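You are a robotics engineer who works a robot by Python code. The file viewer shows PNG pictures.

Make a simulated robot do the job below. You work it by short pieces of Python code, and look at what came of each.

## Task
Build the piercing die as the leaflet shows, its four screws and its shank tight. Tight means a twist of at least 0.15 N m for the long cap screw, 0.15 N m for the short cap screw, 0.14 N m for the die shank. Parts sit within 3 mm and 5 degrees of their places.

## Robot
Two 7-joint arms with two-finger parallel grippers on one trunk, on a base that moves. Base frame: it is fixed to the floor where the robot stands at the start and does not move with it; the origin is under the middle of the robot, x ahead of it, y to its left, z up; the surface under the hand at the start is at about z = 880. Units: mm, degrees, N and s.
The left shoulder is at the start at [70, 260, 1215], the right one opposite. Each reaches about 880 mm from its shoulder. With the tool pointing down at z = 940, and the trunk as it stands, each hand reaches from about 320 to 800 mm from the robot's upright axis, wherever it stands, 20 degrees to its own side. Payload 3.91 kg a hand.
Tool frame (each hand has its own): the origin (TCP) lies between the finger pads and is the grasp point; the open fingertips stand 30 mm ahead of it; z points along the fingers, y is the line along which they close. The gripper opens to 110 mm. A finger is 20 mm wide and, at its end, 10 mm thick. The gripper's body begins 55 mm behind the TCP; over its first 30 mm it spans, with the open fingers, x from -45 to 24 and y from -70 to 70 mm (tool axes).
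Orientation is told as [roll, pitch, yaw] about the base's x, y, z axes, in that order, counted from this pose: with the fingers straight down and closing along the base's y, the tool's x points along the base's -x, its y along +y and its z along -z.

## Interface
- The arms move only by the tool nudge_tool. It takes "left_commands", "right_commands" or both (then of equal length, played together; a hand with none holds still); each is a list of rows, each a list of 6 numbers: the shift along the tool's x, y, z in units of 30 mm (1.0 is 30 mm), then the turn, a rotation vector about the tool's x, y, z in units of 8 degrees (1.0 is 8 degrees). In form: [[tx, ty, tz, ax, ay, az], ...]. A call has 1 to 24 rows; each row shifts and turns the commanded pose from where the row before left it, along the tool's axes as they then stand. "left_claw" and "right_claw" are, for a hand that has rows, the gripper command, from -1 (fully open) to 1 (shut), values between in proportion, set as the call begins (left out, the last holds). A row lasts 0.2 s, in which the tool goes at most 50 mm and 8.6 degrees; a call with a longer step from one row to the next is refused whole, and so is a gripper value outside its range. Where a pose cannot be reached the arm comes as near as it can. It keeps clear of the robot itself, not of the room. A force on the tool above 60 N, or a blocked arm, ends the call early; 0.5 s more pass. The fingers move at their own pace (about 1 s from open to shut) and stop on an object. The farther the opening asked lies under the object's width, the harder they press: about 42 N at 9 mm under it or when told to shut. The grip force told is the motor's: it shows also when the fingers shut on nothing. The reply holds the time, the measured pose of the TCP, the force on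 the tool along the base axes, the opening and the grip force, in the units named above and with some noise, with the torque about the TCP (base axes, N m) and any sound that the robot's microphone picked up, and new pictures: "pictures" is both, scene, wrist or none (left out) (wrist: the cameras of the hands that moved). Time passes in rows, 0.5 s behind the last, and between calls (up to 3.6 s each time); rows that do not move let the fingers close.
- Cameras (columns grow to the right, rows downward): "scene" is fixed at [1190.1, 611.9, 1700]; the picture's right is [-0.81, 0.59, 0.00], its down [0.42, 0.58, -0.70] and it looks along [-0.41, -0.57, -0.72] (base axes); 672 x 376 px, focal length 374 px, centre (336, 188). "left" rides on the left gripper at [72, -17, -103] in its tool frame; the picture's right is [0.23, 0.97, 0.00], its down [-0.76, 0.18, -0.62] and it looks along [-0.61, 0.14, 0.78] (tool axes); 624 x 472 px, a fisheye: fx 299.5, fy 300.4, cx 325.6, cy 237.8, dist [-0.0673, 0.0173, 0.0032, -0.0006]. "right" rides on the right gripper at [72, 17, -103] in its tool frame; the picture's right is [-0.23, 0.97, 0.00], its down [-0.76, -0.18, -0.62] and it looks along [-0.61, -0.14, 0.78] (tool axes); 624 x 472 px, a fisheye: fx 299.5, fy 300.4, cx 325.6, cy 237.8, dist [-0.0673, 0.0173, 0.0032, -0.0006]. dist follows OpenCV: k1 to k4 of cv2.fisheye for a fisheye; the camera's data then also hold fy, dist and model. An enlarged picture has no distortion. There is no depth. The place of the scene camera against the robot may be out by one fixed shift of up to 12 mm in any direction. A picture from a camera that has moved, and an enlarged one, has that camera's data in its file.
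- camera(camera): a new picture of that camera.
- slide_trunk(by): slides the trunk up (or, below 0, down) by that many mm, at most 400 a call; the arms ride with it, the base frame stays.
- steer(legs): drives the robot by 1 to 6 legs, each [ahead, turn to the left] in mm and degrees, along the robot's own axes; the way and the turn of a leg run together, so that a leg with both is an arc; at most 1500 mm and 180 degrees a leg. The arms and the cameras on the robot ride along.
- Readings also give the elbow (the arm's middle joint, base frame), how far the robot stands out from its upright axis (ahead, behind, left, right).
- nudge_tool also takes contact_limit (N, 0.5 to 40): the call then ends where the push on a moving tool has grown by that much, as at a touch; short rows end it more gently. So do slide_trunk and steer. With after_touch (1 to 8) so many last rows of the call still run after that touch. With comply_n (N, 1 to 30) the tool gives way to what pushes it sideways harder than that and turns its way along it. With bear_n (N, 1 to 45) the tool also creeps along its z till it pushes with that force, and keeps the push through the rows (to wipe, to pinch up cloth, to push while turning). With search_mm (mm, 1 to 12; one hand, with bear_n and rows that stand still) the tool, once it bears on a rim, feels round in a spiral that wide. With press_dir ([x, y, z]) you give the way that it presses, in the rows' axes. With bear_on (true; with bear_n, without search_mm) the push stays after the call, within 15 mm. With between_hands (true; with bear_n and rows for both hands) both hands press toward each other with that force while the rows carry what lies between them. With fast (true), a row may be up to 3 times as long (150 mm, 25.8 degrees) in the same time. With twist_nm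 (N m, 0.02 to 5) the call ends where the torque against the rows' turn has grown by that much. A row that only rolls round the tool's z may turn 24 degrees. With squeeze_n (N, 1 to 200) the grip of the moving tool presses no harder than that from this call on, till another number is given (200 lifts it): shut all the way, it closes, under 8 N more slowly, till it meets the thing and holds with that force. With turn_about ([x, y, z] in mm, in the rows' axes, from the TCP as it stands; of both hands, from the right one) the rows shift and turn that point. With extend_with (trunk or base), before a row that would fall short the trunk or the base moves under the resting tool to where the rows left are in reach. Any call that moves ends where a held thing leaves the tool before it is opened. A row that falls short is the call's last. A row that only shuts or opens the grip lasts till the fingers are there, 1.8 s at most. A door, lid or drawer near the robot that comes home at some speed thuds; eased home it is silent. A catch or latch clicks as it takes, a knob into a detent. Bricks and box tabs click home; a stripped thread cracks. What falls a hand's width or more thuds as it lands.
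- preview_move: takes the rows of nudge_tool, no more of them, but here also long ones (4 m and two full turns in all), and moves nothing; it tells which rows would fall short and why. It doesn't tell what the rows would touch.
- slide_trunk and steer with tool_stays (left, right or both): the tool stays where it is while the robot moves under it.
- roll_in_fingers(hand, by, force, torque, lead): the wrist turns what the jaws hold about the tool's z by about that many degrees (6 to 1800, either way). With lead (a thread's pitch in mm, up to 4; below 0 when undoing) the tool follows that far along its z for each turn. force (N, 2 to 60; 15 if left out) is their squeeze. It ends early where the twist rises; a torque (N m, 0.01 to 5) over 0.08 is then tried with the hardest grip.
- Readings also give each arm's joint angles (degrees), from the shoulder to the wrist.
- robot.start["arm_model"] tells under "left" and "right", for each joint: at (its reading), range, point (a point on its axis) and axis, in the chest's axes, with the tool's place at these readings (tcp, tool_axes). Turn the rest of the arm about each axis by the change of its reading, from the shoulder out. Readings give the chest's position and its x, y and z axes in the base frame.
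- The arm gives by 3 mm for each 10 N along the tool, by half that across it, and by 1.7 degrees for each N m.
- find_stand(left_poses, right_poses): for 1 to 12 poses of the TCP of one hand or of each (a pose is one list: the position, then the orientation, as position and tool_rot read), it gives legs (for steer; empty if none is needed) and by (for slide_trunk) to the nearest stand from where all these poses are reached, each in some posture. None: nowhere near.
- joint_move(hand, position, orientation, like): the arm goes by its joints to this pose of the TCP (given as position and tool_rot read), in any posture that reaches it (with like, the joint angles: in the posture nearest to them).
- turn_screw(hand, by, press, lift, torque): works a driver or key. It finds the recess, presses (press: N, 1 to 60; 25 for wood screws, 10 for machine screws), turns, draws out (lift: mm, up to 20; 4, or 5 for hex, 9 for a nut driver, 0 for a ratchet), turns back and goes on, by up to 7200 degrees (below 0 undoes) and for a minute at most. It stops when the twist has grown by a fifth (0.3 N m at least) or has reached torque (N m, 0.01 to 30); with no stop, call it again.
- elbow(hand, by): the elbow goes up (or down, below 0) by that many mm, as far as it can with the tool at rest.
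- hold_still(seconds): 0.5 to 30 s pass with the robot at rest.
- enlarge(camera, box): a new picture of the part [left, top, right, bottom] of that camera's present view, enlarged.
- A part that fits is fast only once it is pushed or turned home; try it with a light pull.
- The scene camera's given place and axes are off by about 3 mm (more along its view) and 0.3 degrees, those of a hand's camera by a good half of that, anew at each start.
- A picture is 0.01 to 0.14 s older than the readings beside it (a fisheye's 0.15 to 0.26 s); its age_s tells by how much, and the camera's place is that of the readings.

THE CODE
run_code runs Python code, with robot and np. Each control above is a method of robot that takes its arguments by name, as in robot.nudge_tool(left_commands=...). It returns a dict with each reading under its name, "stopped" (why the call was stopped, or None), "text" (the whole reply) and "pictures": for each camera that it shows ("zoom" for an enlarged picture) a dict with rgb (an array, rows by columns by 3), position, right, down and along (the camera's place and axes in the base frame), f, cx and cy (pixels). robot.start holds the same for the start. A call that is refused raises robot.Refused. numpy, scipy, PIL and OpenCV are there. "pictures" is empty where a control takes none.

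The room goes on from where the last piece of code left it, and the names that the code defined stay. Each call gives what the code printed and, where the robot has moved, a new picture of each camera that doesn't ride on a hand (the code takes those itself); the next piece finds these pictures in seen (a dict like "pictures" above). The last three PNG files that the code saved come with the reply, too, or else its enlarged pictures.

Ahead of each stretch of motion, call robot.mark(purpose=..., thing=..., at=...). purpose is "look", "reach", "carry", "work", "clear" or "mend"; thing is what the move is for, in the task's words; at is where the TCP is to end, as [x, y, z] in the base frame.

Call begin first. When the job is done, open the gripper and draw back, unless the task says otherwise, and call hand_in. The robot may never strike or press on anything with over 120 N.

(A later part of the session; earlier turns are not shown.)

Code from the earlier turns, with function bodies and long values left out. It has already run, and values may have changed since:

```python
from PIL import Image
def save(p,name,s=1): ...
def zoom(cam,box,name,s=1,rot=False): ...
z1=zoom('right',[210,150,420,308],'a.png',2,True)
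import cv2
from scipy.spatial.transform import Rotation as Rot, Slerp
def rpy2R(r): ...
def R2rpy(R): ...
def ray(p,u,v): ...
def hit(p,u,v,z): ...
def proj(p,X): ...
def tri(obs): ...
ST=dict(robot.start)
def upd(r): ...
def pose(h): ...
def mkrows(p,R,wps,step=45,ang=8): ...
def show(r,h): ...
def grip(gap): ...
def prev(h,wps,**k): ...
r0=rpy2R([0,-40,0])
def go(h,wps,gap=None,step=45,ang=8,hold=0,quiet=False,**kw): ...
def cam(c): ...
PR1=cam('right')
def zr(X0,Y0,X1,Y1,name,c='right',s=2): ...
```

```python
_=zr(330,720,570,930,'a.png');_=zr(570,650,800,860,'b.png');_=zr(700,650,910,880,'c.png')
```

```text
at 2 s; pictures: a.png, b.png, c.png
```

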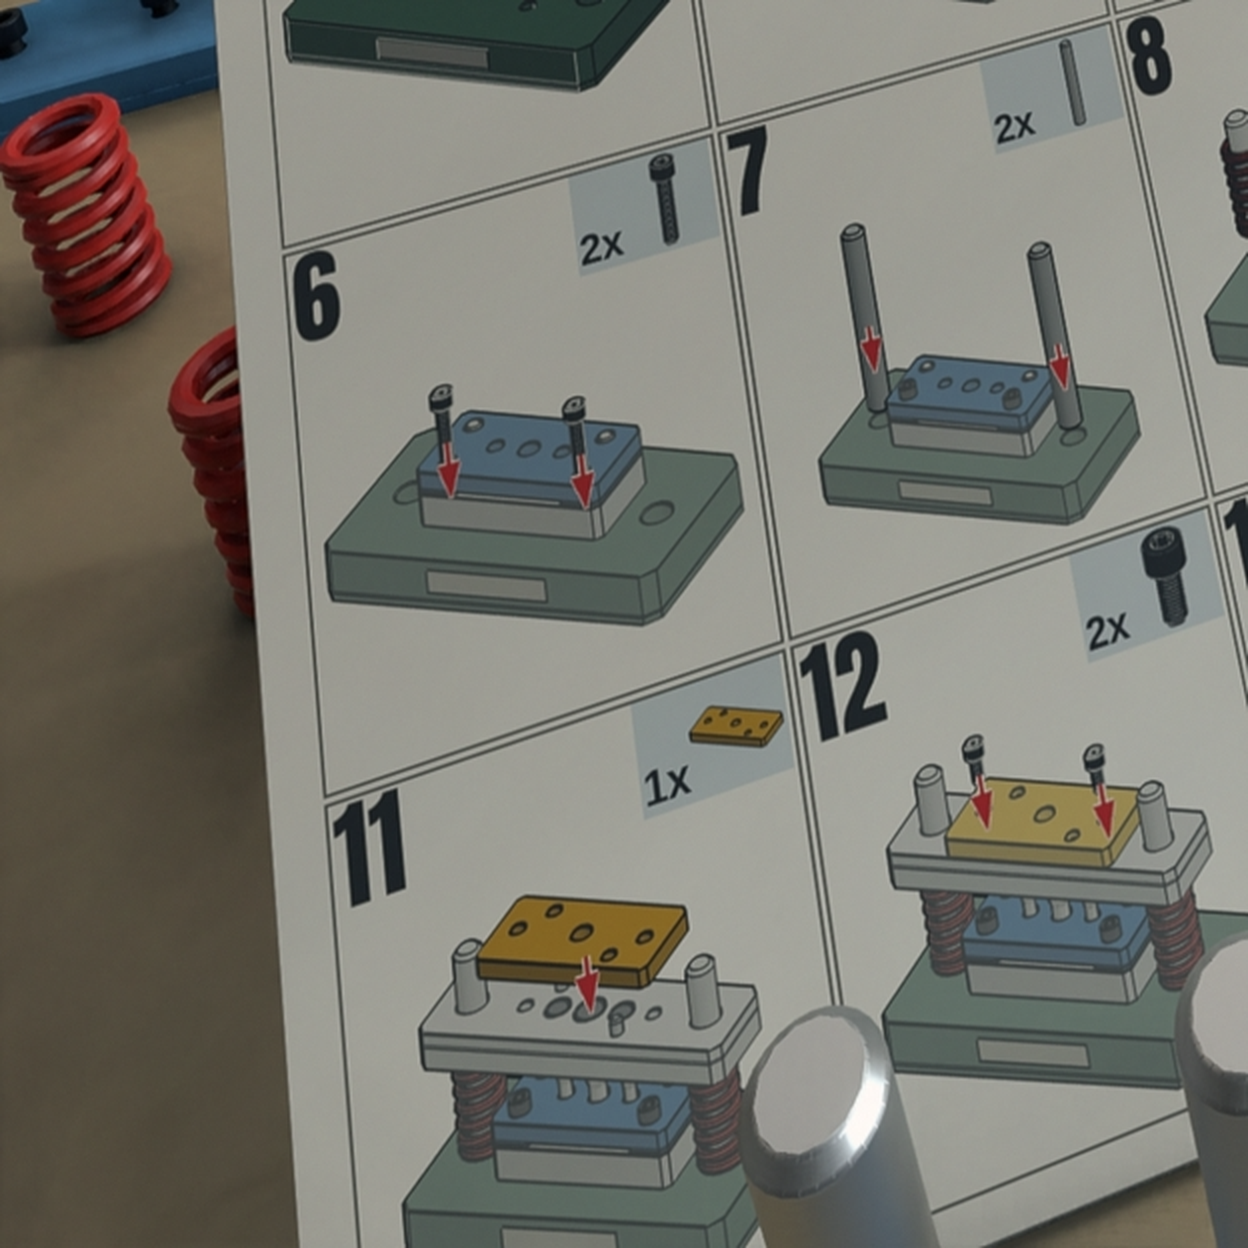

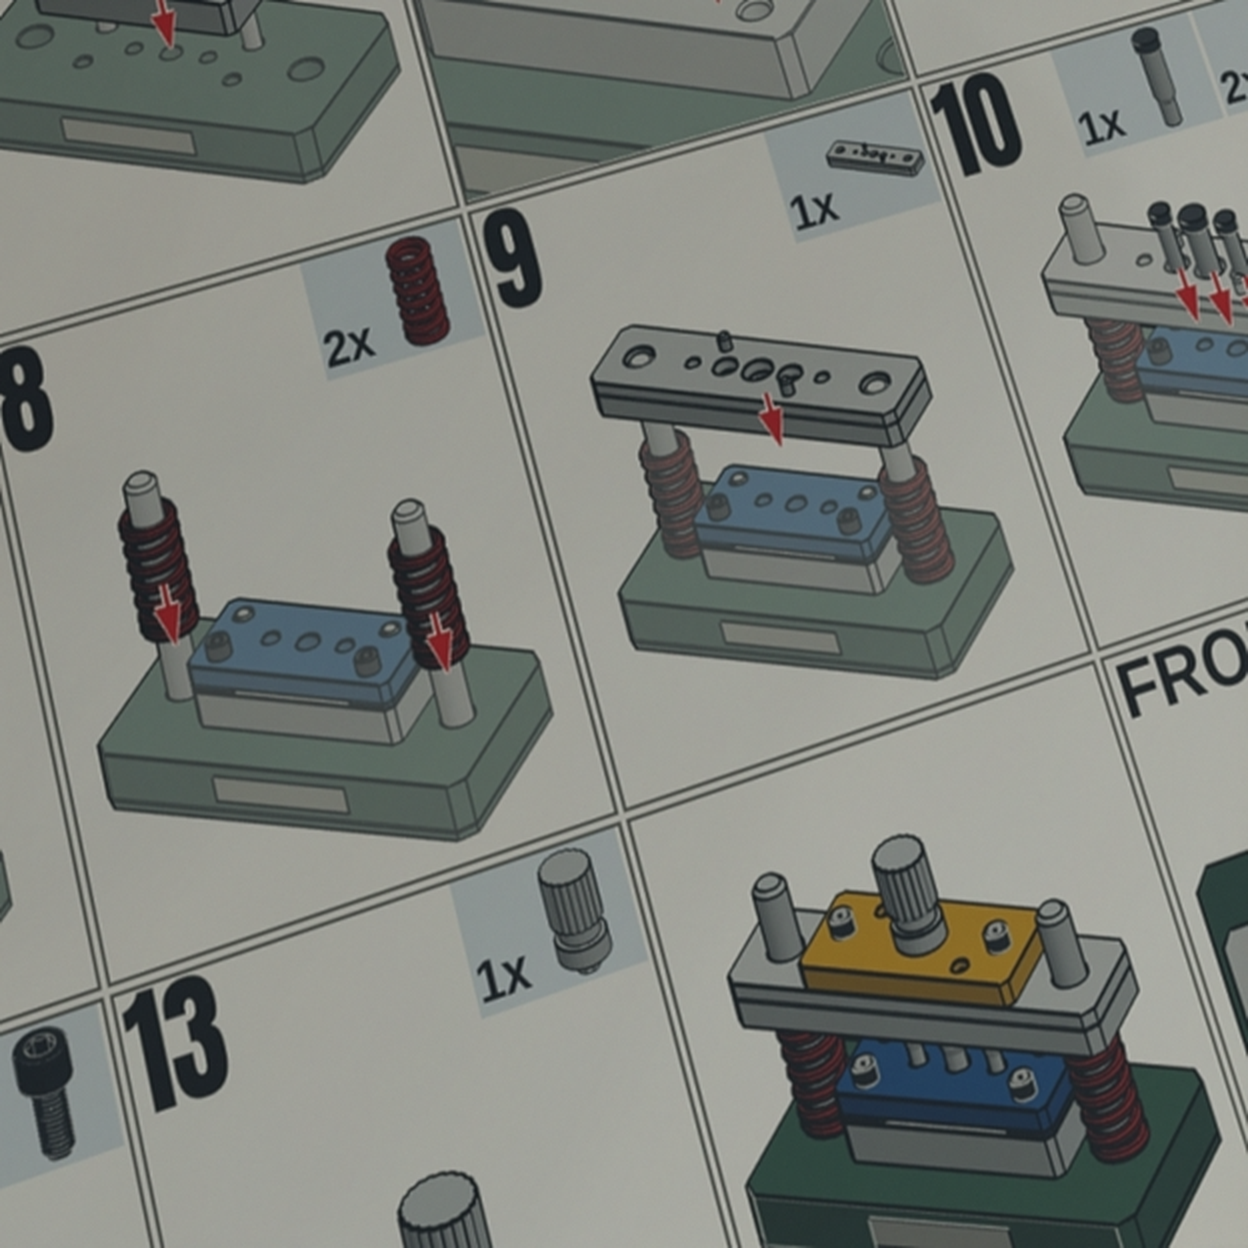

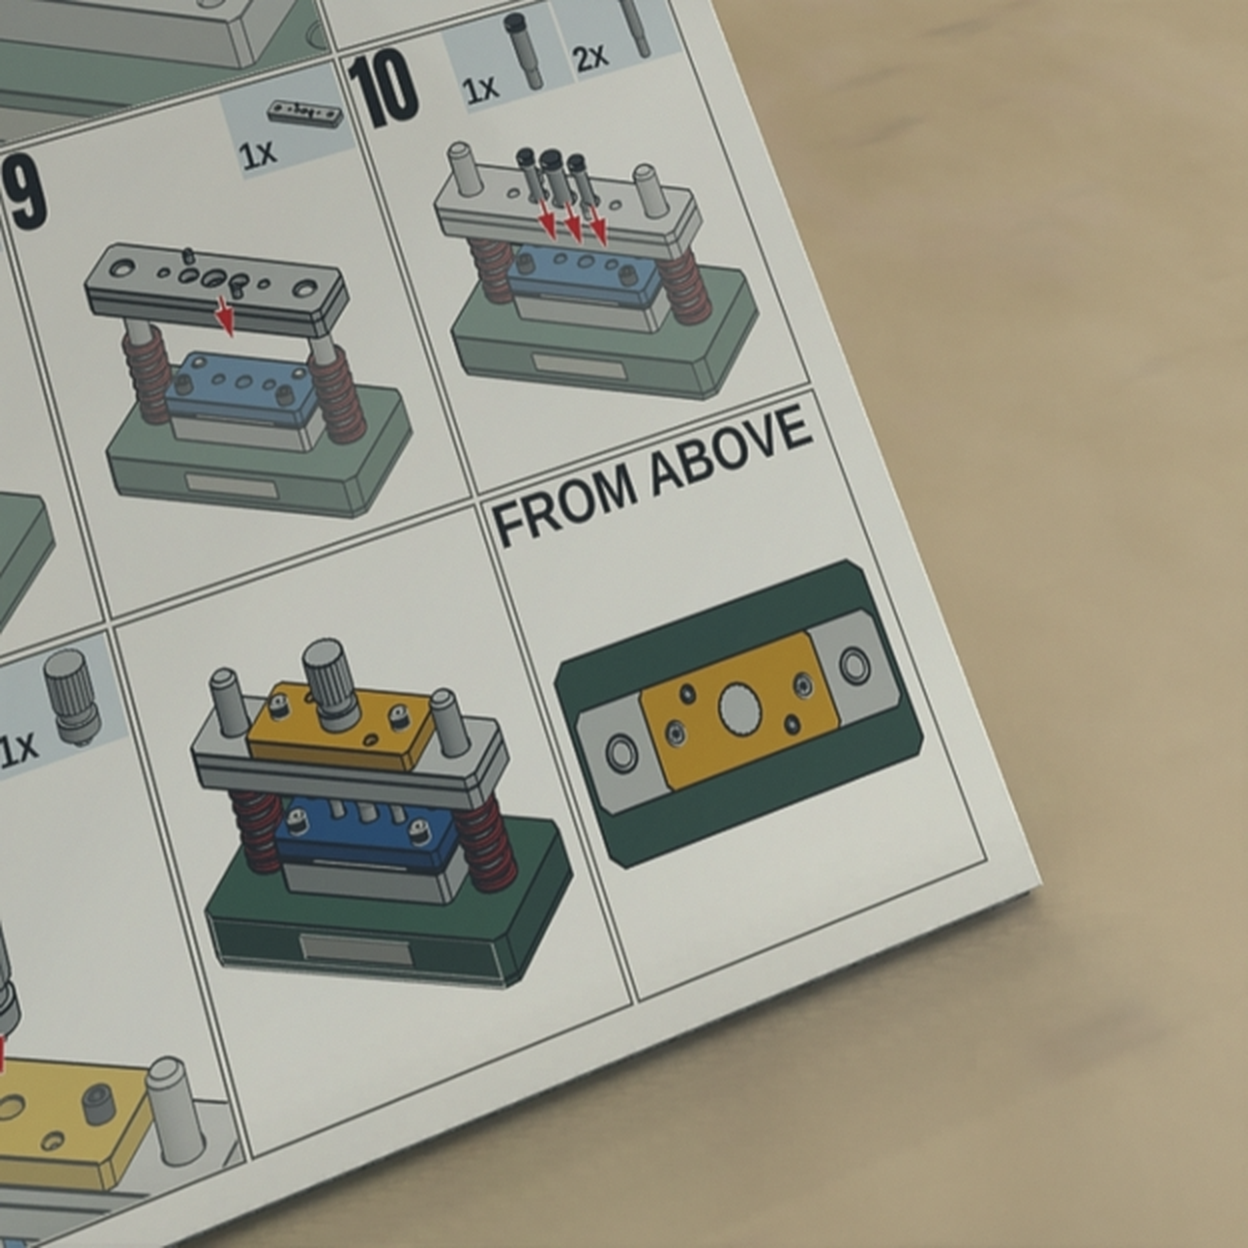

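```python
LIB={}
def zat(c,X,half,key=None):
    """enlarged picture round the point X; half = half size in source px"""
    P=cam(c); u,v=proj(P,X)[0]; H,W=P['rgb'].shape[:2]
    hx=half*(672/376 if c=='scene' else 1)
    u=np.clip(u,hx,W-hx); v=np.clip(v,half,H-half)
    z=robot.enlarge(camera=c,box=[int(u-hx),int(v-half),int(u+hx),int(v+half)])['pictures']['zoom']
    z=dict(z); z['cam']=c
    if c!='scene': z['tp'],z['tR']=pose(c)
    if key: LIB[key]=z
    return z
def rect(p,c,z,hx,hy,res=8):
    """top view of the plane z about c: up = +x, left = +y"""
    xs=c[0]+hx-(np.arange(int(2*hx*res))+.5)/res; ys=c[1]+hy-(np.arange(int(2*hy*res))+.5)/res
    Y,X=np.meshgrid(ys,xs); uv=proj(p,np.stack([X.ravel(),Y.ravel(),np.full(X.size,z)],1)).astype(np.float32)
    return cv2.remap(p['rgb'],uv[:,0].reshape(X.shape),uv[:,1].reshape(X.shape),cv2.INTER_CUBIC)
def grid(im,c,hx,hy,res=8,st=10):
    im=im.copy()
    for x in np.arange(np.ceil((c[0]-hx)/st)*st,c[0]+hx,st):
        r=int(round((c[0]+hx-x)*res-.5)); cv2.line(im,(0,r),(12,r),(255,255,0),1); cv2.putText(im,'%d'%x,(14,r+4),0,.4,(255,255,0),1)
        for y in np.arange(np.ceil((c[1]-hy)/st)*st,c[1]+hy,st):
            q=int(round((c[1]+hy-y)*res-.5)); cv2.circle(im,(q,r),1,(255,255,0),-1)
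    for y in np.arange(np.ceil((c[1]-hy)/st)*st,c[1]+hy,st):
        q=int(round((c[1]+hy-y)*res-.5)); cv2.line(im,(q,0),(q,12),(255,255,0),1); cv2.putText(im,'%d'%y,(q-12,24),0,.4,(255,255,0),1)
    return im
def sv(a,name,s=1):
    im=Image.fromarray(a)
    if s!=1: im=im.resize((int(im.width*s),int(im.height*s)),Image.LANCZOS)
    im.save(name)
z=zat('left',[547,216,910],85,'L0base'); sv(z['rgb'],'a.png',2)
z=zat('scene',[541,210,905],32,'Sbase'); sv(z['rgb'],'b.png',2)
z=zat('scene',[796,267,896],31,'Sblock'); sv(z['rgb'],'c.png',2)
for k in LIB: print(k,{a:b for a,b in LIB[k].items() if a in('f','cx','cy','position')})
```

```text
L0base {'position': array([ 455.3,  334.6, 1229.8]), 'f': 560.2, 'cx': 683.2, 'cy': 716.2}
Sbase {'position': array([1190.1,  611.9, 1700. ]), 'f': 2195.0, 'cx': -263.2, 'cy': 94.0}
Sblock {'position': array([1190.1,  611.9, 1700. ]), 'f': 2261.9, 'cx': 54.5, 'cy': -278.2}
at 2 s; pictures: a.png, b.png, c.png
```

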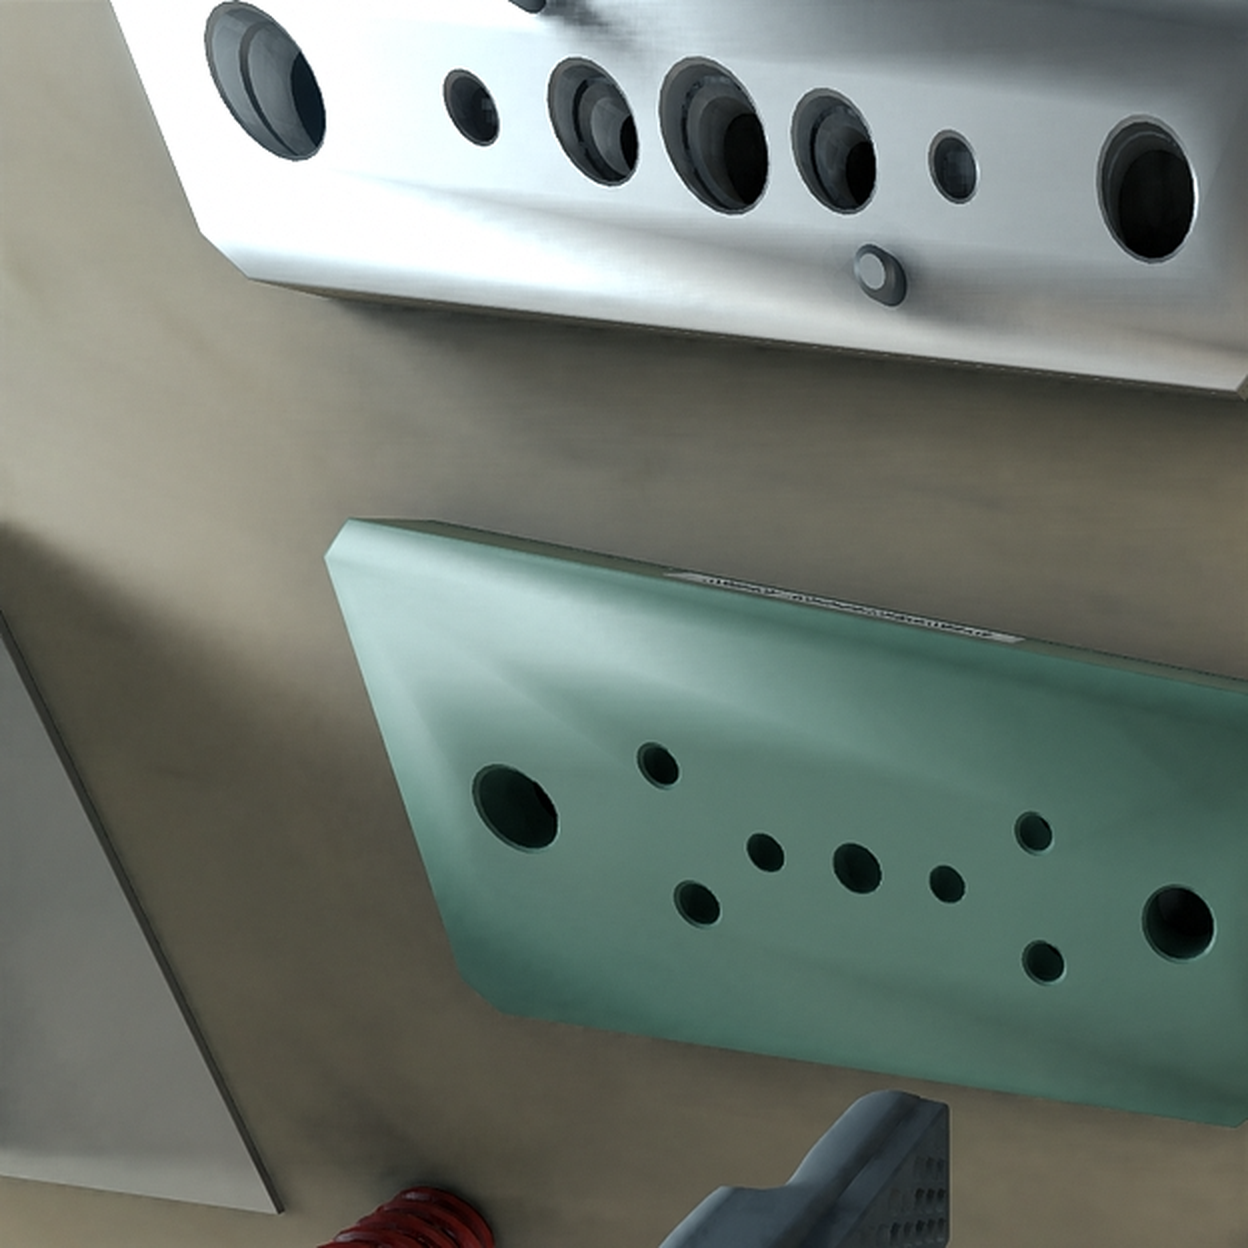

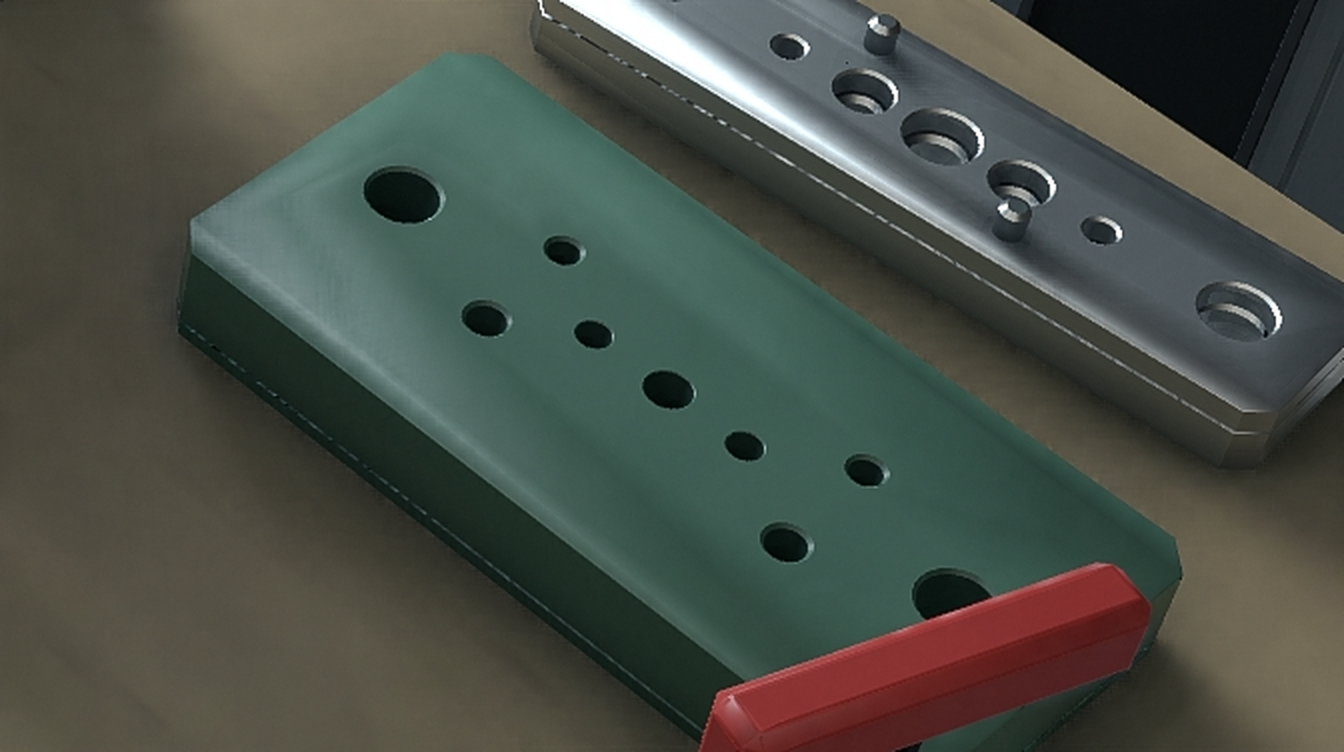

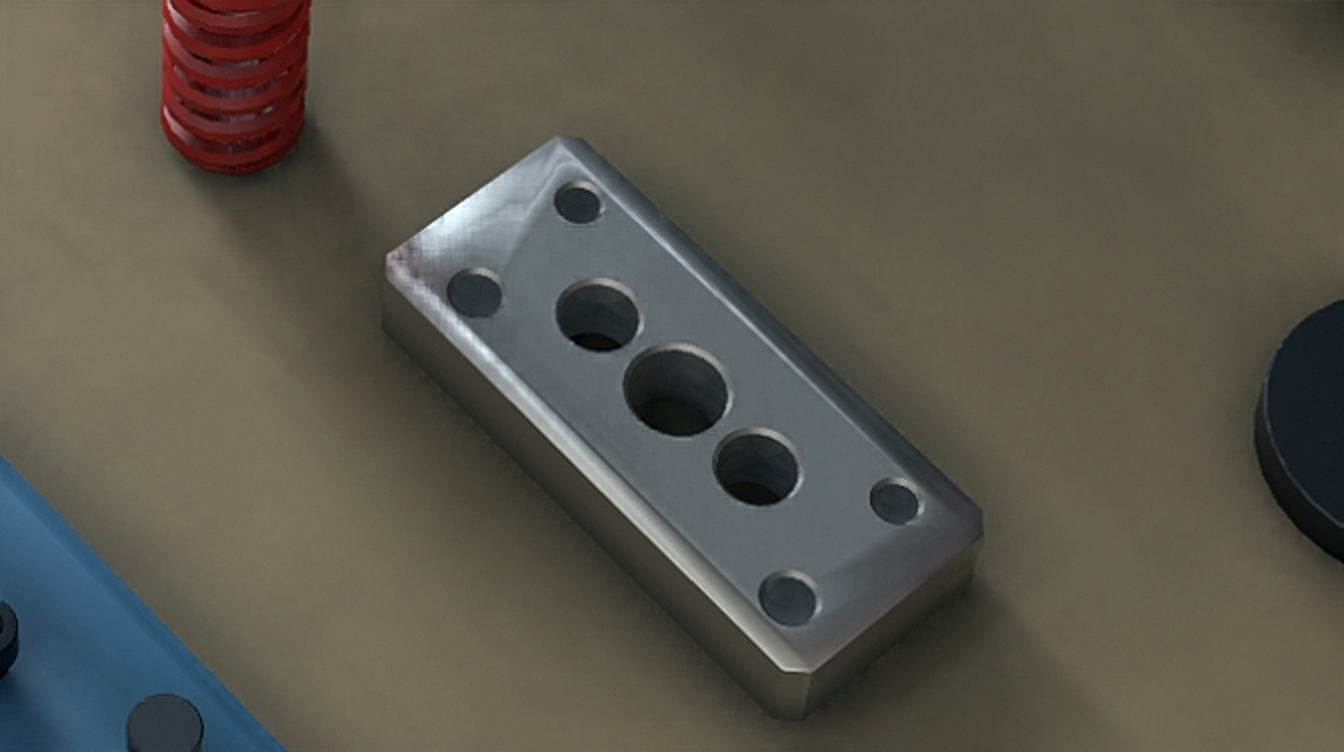

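```python
import time
t=time.time()
Ps=[cam('left') for i in range(6)]
print(time.time()-t)
for P in Ps: print(P['position'],np.array(P['along'])*1000,P['age_s'])
r=robot.camera(camera='left'); print(r.keys())
z=zat('scene',[860,-130,890],42,'Sblue'); sv(z['rgb'],'a.png',2)
z=zat('scene',[945,260,900],50,'Srack2'); sv(z['rgb'],'b.png',2)
z=zat('scene',[430,-230,950],35,'Srack1'); sv(z['rgb'],'c.png',2)
```

```text
5.740224838256836
[ 455.3  334.6 1229.8] [ 606.5  142.7 -782.2] 0.171
[ 455.3  334.6 1229.8] [ 606.5  142.7 -782.2] 0.171
[ 455.3  334.6 1229.8] [ 606.5  142.7 -782.2] 0.171
[ 455.3  334.6 1229.8] [ 606.5  142.7 -782.2] 0.171
[ 455.3  334.6 1229.8] [ 606.5  142.7 -782.2] 0.171
[ 455.3  334.6 1229.8] [ 606.5  142.7 -782.2] 0.171
dict_keys(['stopped', 'text', 'taken', 'pictures'])
at 2 s; pictures: a.png, b.png, c.png
```

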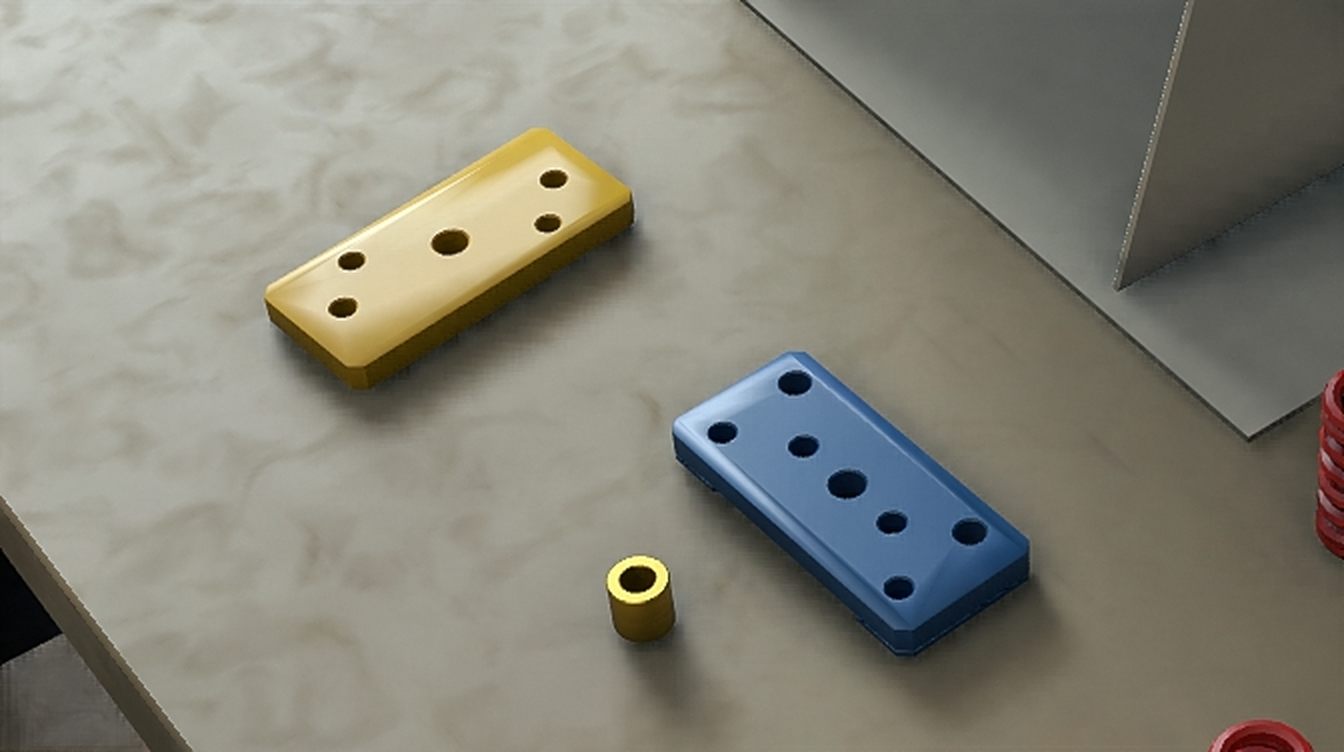

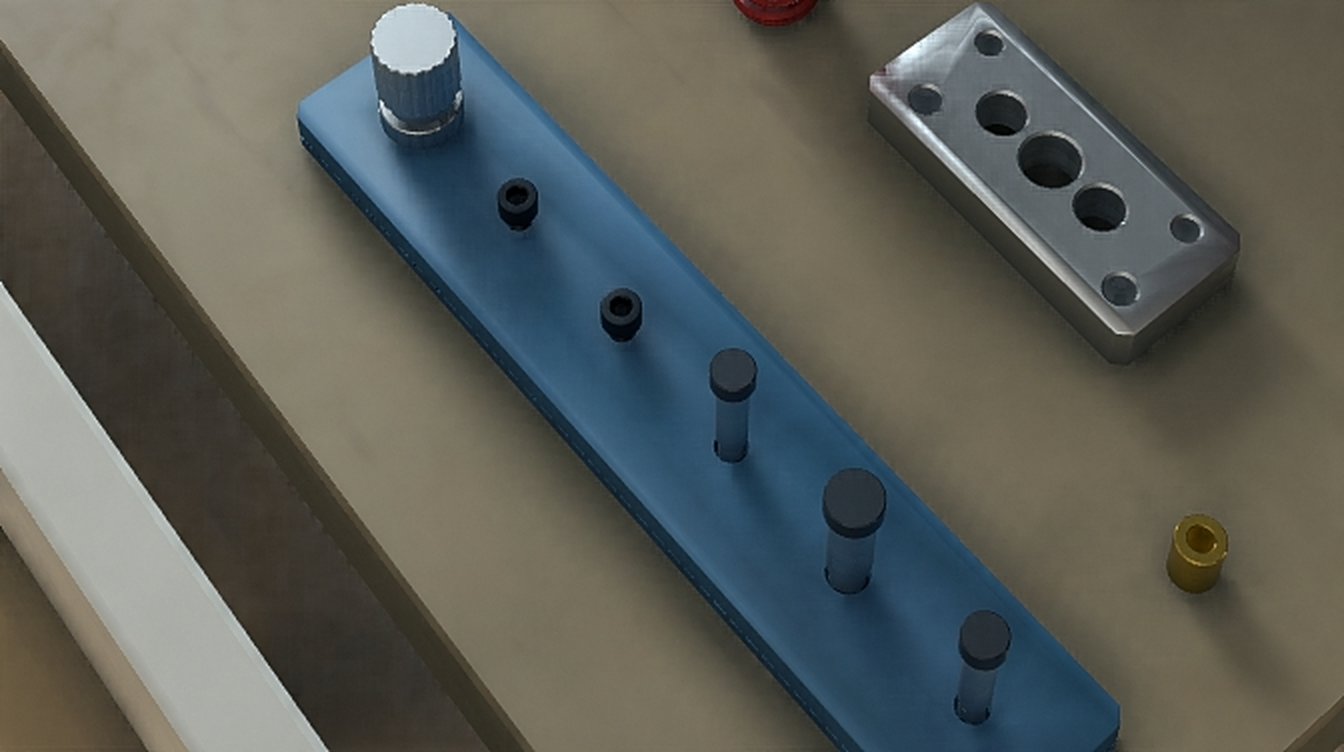

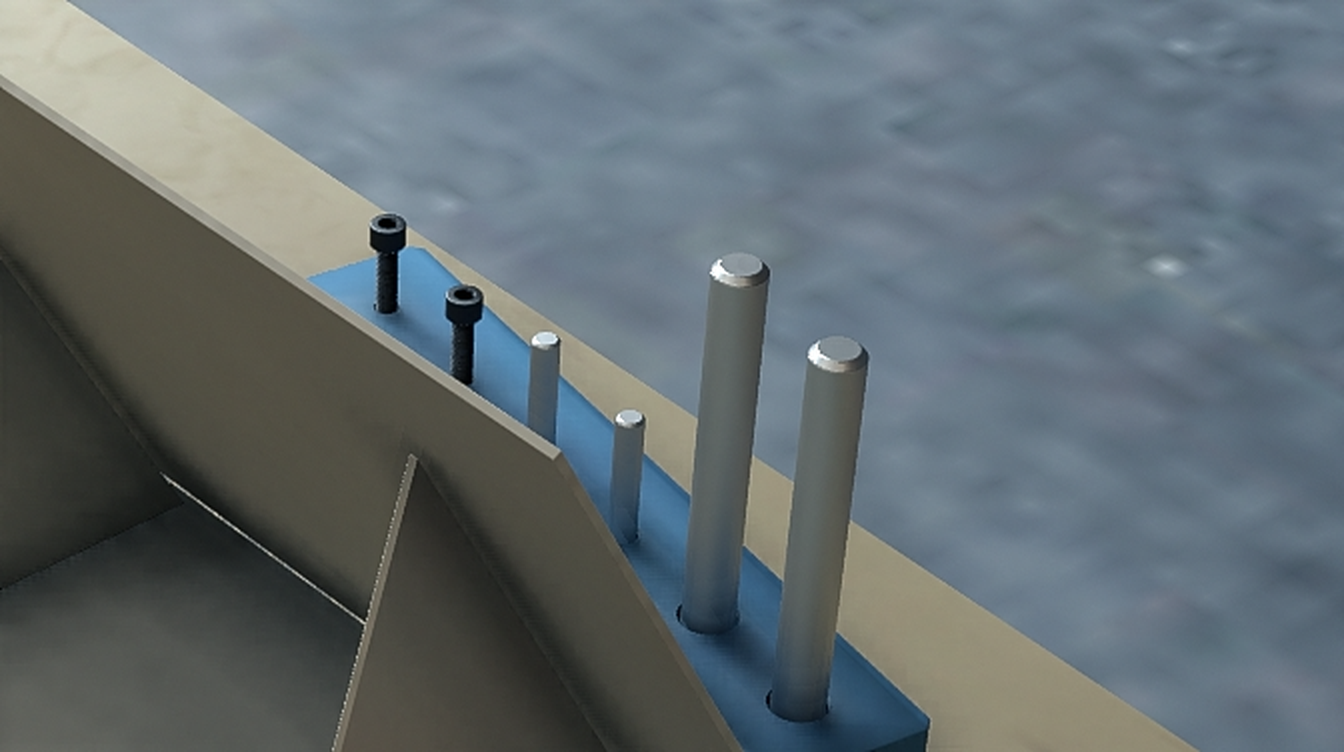

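```python
z=zat('right',[547,170,910],55,'R1base'); sv(z['rgb'],'a.png',2)
z=zat('right',[455,-260,980],100,'R1rack'); sv(z['rgb'],'b.png',2)
z=zat('left',[720,310,900],75,'L0key'); sv(z['rgb'],'c.png',2)
LIB['R0rack']=dict(z1,cam='right',tp=np.array(robot.start['right_position']),tR=rpy2R(robot.start['right_tool_rot']))
```

```text
at 2 s; pictures: a.png, b.png, c.png
```

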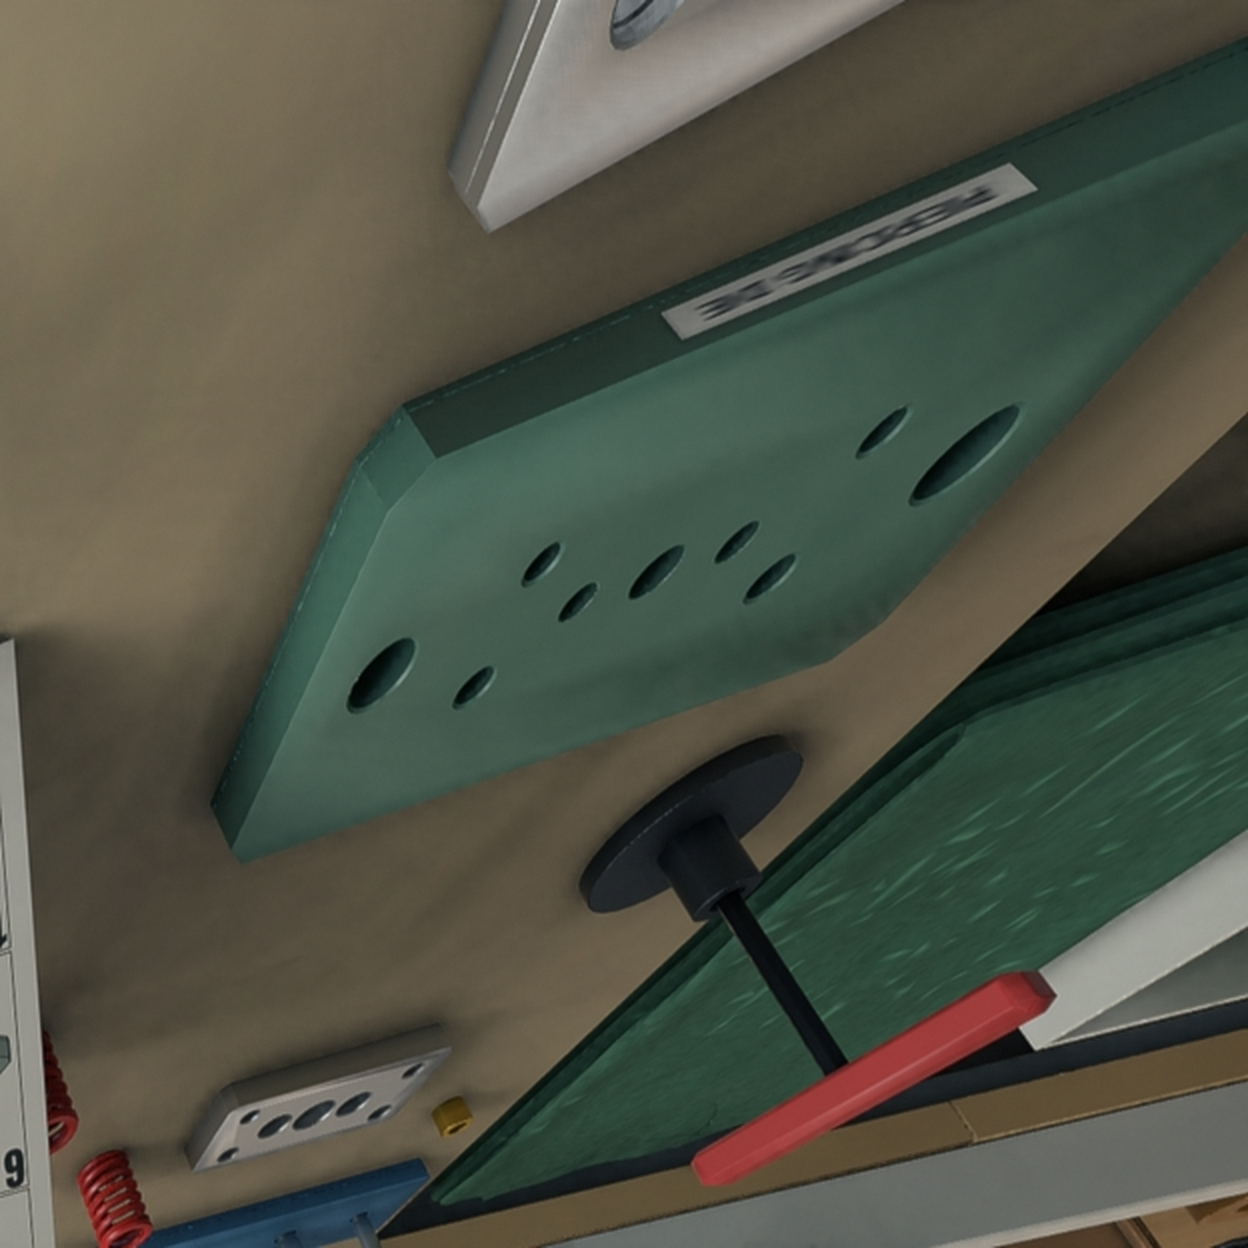

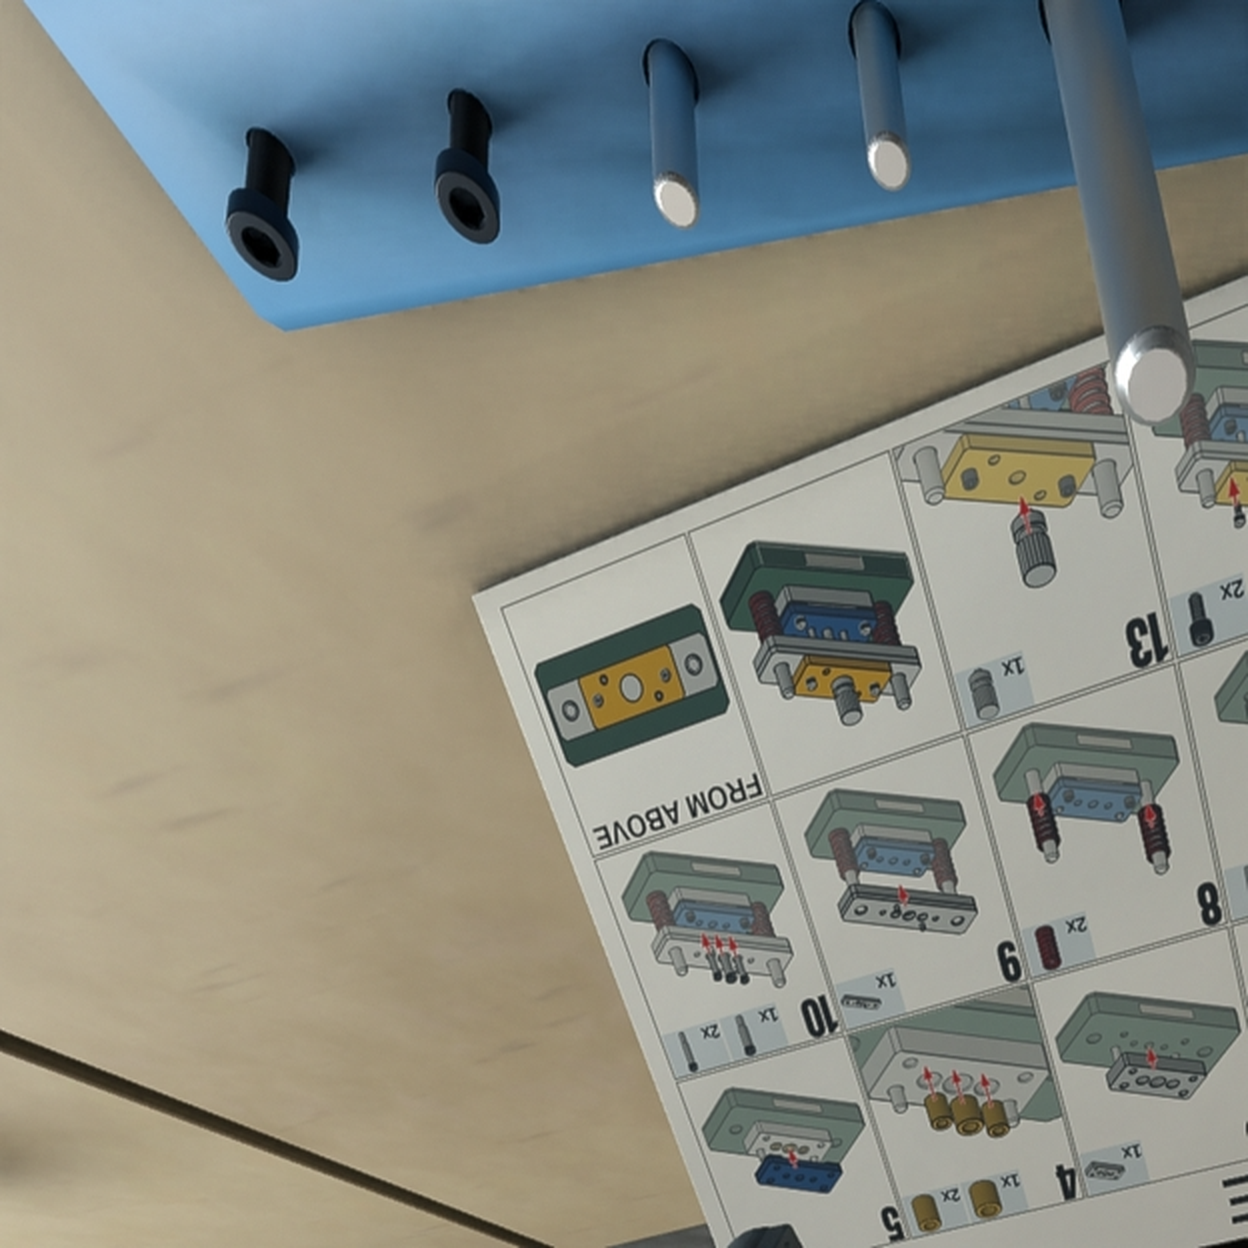

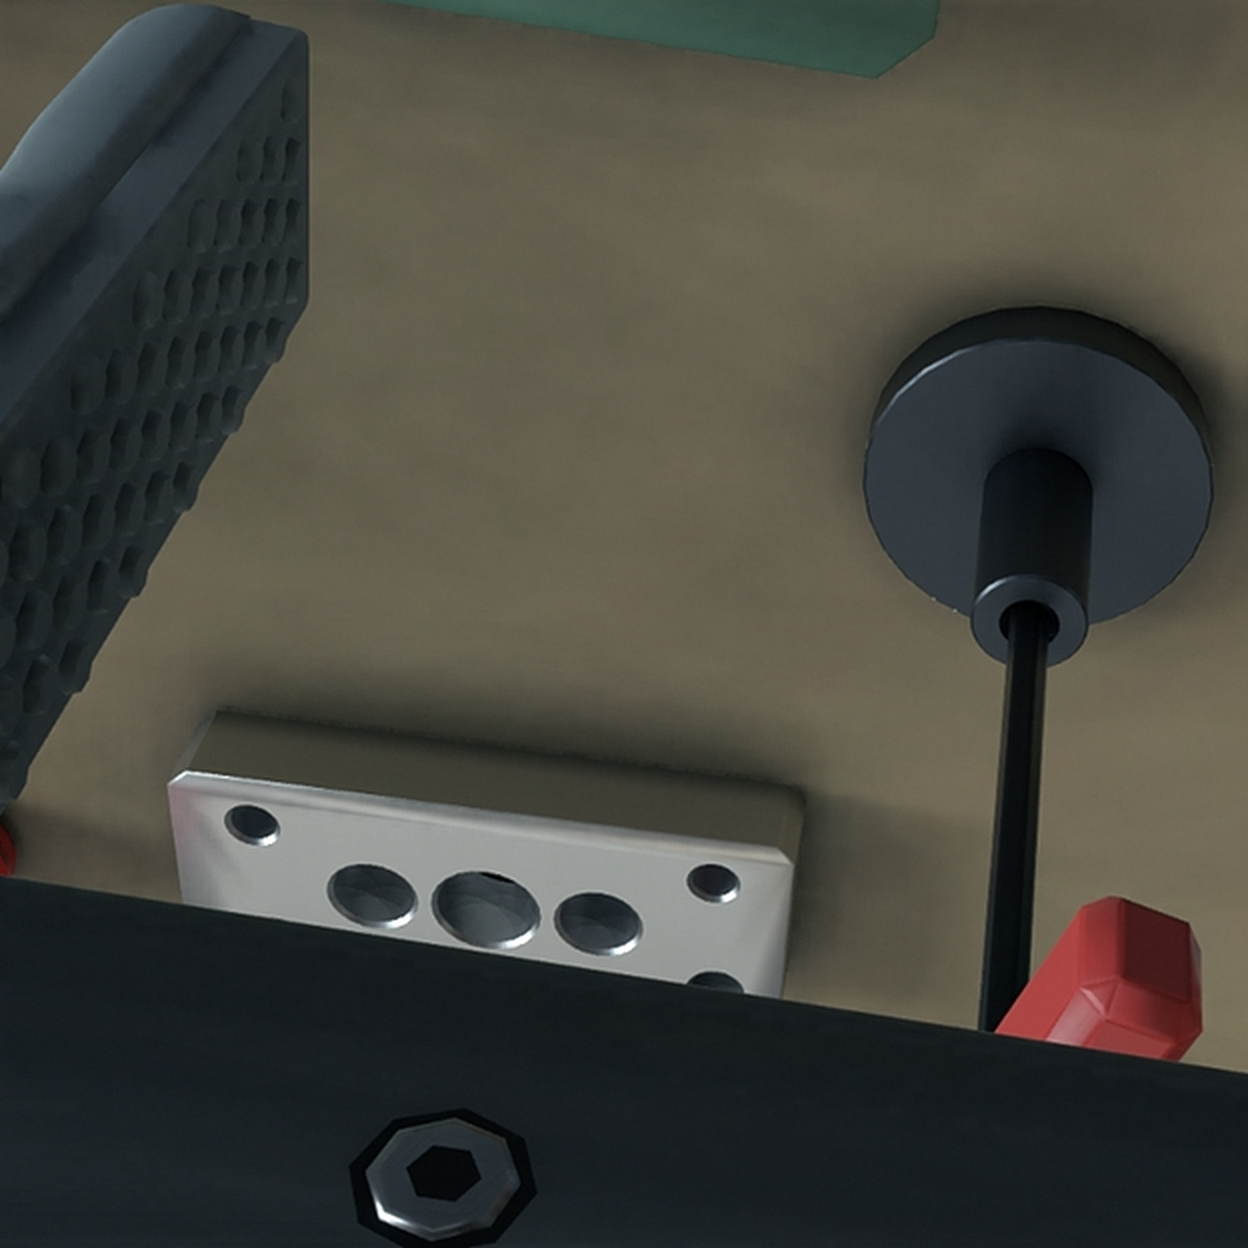

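```python
from scipy.optimize import least_squares
OBS=[]
def ob(key,s=2,rot=False,sig=0.6,**pts):
    H,W=LIB[key]['rgb'].shape[:2]
    for n,(X,Y) in pts.items():
        u,v=X/s,Y/s
        if rot: u,v=W-u,H-v
        OBS[:]=[o for o in OBS if not(o[0]==key and o[1]==n)]
        OBS.append((key,n,u,v,sig))
ob('L0base',bPR=(516,808),bSR=(658,765),bDR=(697,903),bR=(765.5,852),bC=(857,868),bL=(947,884),bSL=(1034,832),bDL=(1043.5,962),bPL=(1178.5,923),
   tPR=(266,80),tSR=(471,107),tR=(593,121),tC=(714,135),tL=(834,150),tSL=(953,166),tPL=(1148,189),tpinL=(872,269))
ob('Sbase',bPR=(404,194),bSR=(565,250),bDR=(487,318),bR=(594,334),bC=(669,389),bL=(745,446),bSL=(867,470),bDL=(787,542),tSR=(790,46),tR=(865,91),tC=(943,137),tL=(1022,183),tSL=(1102,230),tPL=(1239,311),tpinL=(1015,206))
ob('R1base',sig=1,bPR=(382,675),bSR=(543,564),bDR=(475,687),bR=(579,601),bC=(656,572),bL=(737,541),bSL=(884,431),bDL=(770,578),bPL=(967,455),dSR=(249,1117),dDR=(228,1155),dR=(275,1126),dC=(313,1115),dL=(352,1104),dSL=(413,1071),dDL=(381,1113),bush2=(455,1124))
ob('Sblock',dSR=(580,202),dDR=(475,292),dR=(600,315),dC=(678,389),dL=(758,466),dSL=(896,501),dDL=(791,597))
ob('L0key',dSR=(252,825),dR=(372,896),dC=(486,909),dL=(598,923),dSL=(714,883))
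ob('Srack2',bush2=(1201,539))
ob('R1rack',ls2=(263,246),ls1=(468,207),dow2=(677,202),dow1=(888,161),post2=(1154,383))
ob('Srack1',ls2=(388,222),ls1=(464,294),dow2=(545,338),dow1=(630,416),post2=(741,264),post1=(838,348))
ob('Srack1',sig=1.5,hpost2=(708,613),hpost1=(798,700))
ob('R0rack',rot=True,post1=(664,795),post2=(918,770),dow1=(1067,932))
ob('R0rack',rot=True,sig=1.5,hpost1=(639,1055),hpost2=(834,1031))
CAL={c:np.zeros(6) for c in('scene','left','right')}
PN={}
def rid(p): return (p['cam'],)+tuple(np.round(p['position'],1))
def cor(p,cal=None,pn=None):
    cal=CAL[p['cam']] if cal is None else cal
    A=np.stack([p['right'],p['down'],p['along']],1).astype(float); U,_,Vt=np.linalg.svd(A); A=U@Vt
    o=np.array(p['position'],float)+A@cal[:3]; A=A@Rot.from_rotvec(cal[3:],degrees=True).as_matrix()
    if pn is None: pn=PN.get(rid(p))
    if pn is not None and p['cam']!='scene':
        D=Rot.from_rotvec(pn[3:],degrees=True).as_matrix(); o=p['tp']+pn[:3]+D@(o-p['tp']); A=D@A
    q=dict(p); q.update(position=o,right=A[:,0],down=A[:,1],along=A[:,2]); return q
PT={}
EXTRA=[]
def BA(verbose=True):
    names=sorted({o[1] for o in OBS}); names=[n for n in names if sum(o[1]==n for o in OBS)>1]
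    obs=[o for o in OBS if o[1] in names]
    keys=sorted({o[0] for o in obs}); rids=sorted({rid(LIB[k]) for k in keys if LIB[k]['cam']!='scene'})
    X0=[PT[n] if n in PT else tri([(cor(LIB[o[0]]),o[2],o[3]) for o in obs if o[1]==n])[0] for n in names]
    x0=np.concatenate([CAL['scene'],CAL['left'],CAL['right']]+[PN.get(r,np.zeros(6)) for r in rids]+X0)
    n0=18+6*len(rids)
    by={k:[o for o in obs if o[0]==k] for k in keys}
    idx={k:[names.index(o[1]) for o in by[k]] for k in keys}
    uv={k:np.array([o[2:4] for o in by[k]]) for k in keys}; sg={k:np.array([o[4] for o in by[k]])[:,None] for k in keys}
    def f(x):
        cal=dict(scene=x[:6],left=x[6:12],right=x[12:18]); pn=x[18:n0].reshape(-1,6); X=x[n0:].reshape(-1,3); res=[]
        for k in keys:
            p=LIB[k]; q=cor(p,cal[p['cam']],pn[rids.index(rid(p))] if p['cam']!='scene' else np.zeros(6))
            res.append(((proj(q,X[idx[k]])-uv[k])/sg[k]).ravel())
        res.append(cal['scene']/[7,7,7,.25,.25,.25])
        for c in('left','right'): res.append(cal[c]/[1.3,1.3,1.6,.15,.15,.15])
        res.append((pn/[.3,.3,.3,.1,.1,.1]).ravel())
        P=dict(zip(names,X))
        for e in EXTRA: res.append(np.atleast_1d(e(P,cal)))
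        return np.concatenate(res)
    s=least_squares(f,x0,loss='soft_l1',f_scale=2,x_scale='jac')
    x=s.x
    CAL.update(scene=x[:6],left=x[6:12],right=x[12:18])
    for r,v in zip(rids,x[18:n0].reshape(-1,6)): PN[r]=v
    for n,v in zip(names,x[n0:].reshape(-1,3)): PT[n]=v
    cov=np.linalg.inv(s.jac.T@s.jac); sd=np.sqrt(np.diag(cov))
    if verbose:
        for i,c in enumerate(CAL): print(c,CAL[c],'sd',sd[6*i:6*i+6])
        i=0
        for k in keys:
            m=2*len(by[k]); e=s.fun[i:i+m]; i+=m
            if np.abs(e).max()>2.5: print(k,'rms %.2f max %.2f'%(np.sqrt((e**2).mean()),np.abs(e).max()),by[k][np.abs(e).argmax()//2][1])
        for j,n in enumerate(names):
            if verbose is True or n in verbose: print(n,PT[n],sd[n0+3*j:n0+3*j+3])
BA()
```

```text
scene [-2.57  8.21 -9.11  0.01  0.09  0.15] sd [3.09 3.92 3.95 0.16 0.15 0.14]
left [ 1.13 -0.33 -2.42 -0.13 -0.09  0.16] sd [1.32 1.13 1.49 0.15 0.14 0.14]
right [-1.21  0.82 -3.35  0.06 -0.11 -0.09] sd [1.37 1.09 1.33 0.13 0.11 0.13]
bC [550.91 219.23 905.27] [1.53 1.36 2.13]
bDL [564.1  268.77 905.25] [1.58 1.43 2.16]
bDR [569.71 176.6  905.26] [1.56 1.34 2.1 ]
bL [549.52 242.53 905.1 ] [1.53 1.38 2.14]
bPL [545.28 304.24 905.65] [1.56 1.49 2.33]
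bPR [556.13 134.08 905.1 ] [1.53 1.33 2.08]
bR [552.31 195.94 905.26] [1.53 1.34 2.11]
bSL [531.68 264.72 905.04] [1.5  1.41 2.16]
bSR [537.55 171.62 905.32] [1.49 1.32 2.09]
bush2 [854.65 401.8  894.28] [2.5  1.96 2.89]
dC [804.86 276.07 896.47] [2.27 1.64 2.3 ]
dDL [818.87 326.04 897.79] [2.36 1.79 2.71]
dDR [824.23 233.63 897.55] [2.36 1.72 2.64]
dL [803.7  299.36 896.5 ] [2.28 1.67 2.3 ]
dR [806.22 252.82 896.53] [2.26 1.6  2.3 ]
dSL [786.54 321.93 896.52] [2.24 1.7  2.29]
dSR [791.28 228.66 896.44] [2.2  1.56 2.28]
dow1 [ 452.27 -223.63  941.12] [1.45 1.73 1.79]
dow2 [ 446.53 -275.88  941.25] [1.47 1.89 1.83]
hpost1 [ 463.76 -118.94  894.01] [1.62 1.7  2.2 ]
hpost2 [ 457.94 -171.48  894.53] [1.64 1.83 2.22]
ls1 [ 440.43 -328.3   929.29] [1.52 2.09 1.92]
ls2 [ 434.26 -380.65  929.69] [1.56 2.29 1.96]
post1 [ 464.43 -118.14 1027.39] [1.3  1.45 1.54]
post2 [ 458.16 -170.65 1027.31] [1.34 1.53 1.49]
tC [421.86 195.52 896.38] [1.41 1.35 2.29]
tL [418.6  218.67 896.54] [1.41 1.35 2.31]
tPL [409.85 280.16 896.38] [1.41 1.4  2.38]
tR [425.33 172.42 896.51] [1.41 1.36 2.26]
tSL [415.51 241.82 896.71] [1.41 1.36 2.34]
tSR [428.8  149.63 896.96] [1.42 1.37 2.23]
tpinL [434.72 227.79 905.01] [1.39 1.35 2.26]
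at 2 s; pictures: none, as the robot has not moved
```

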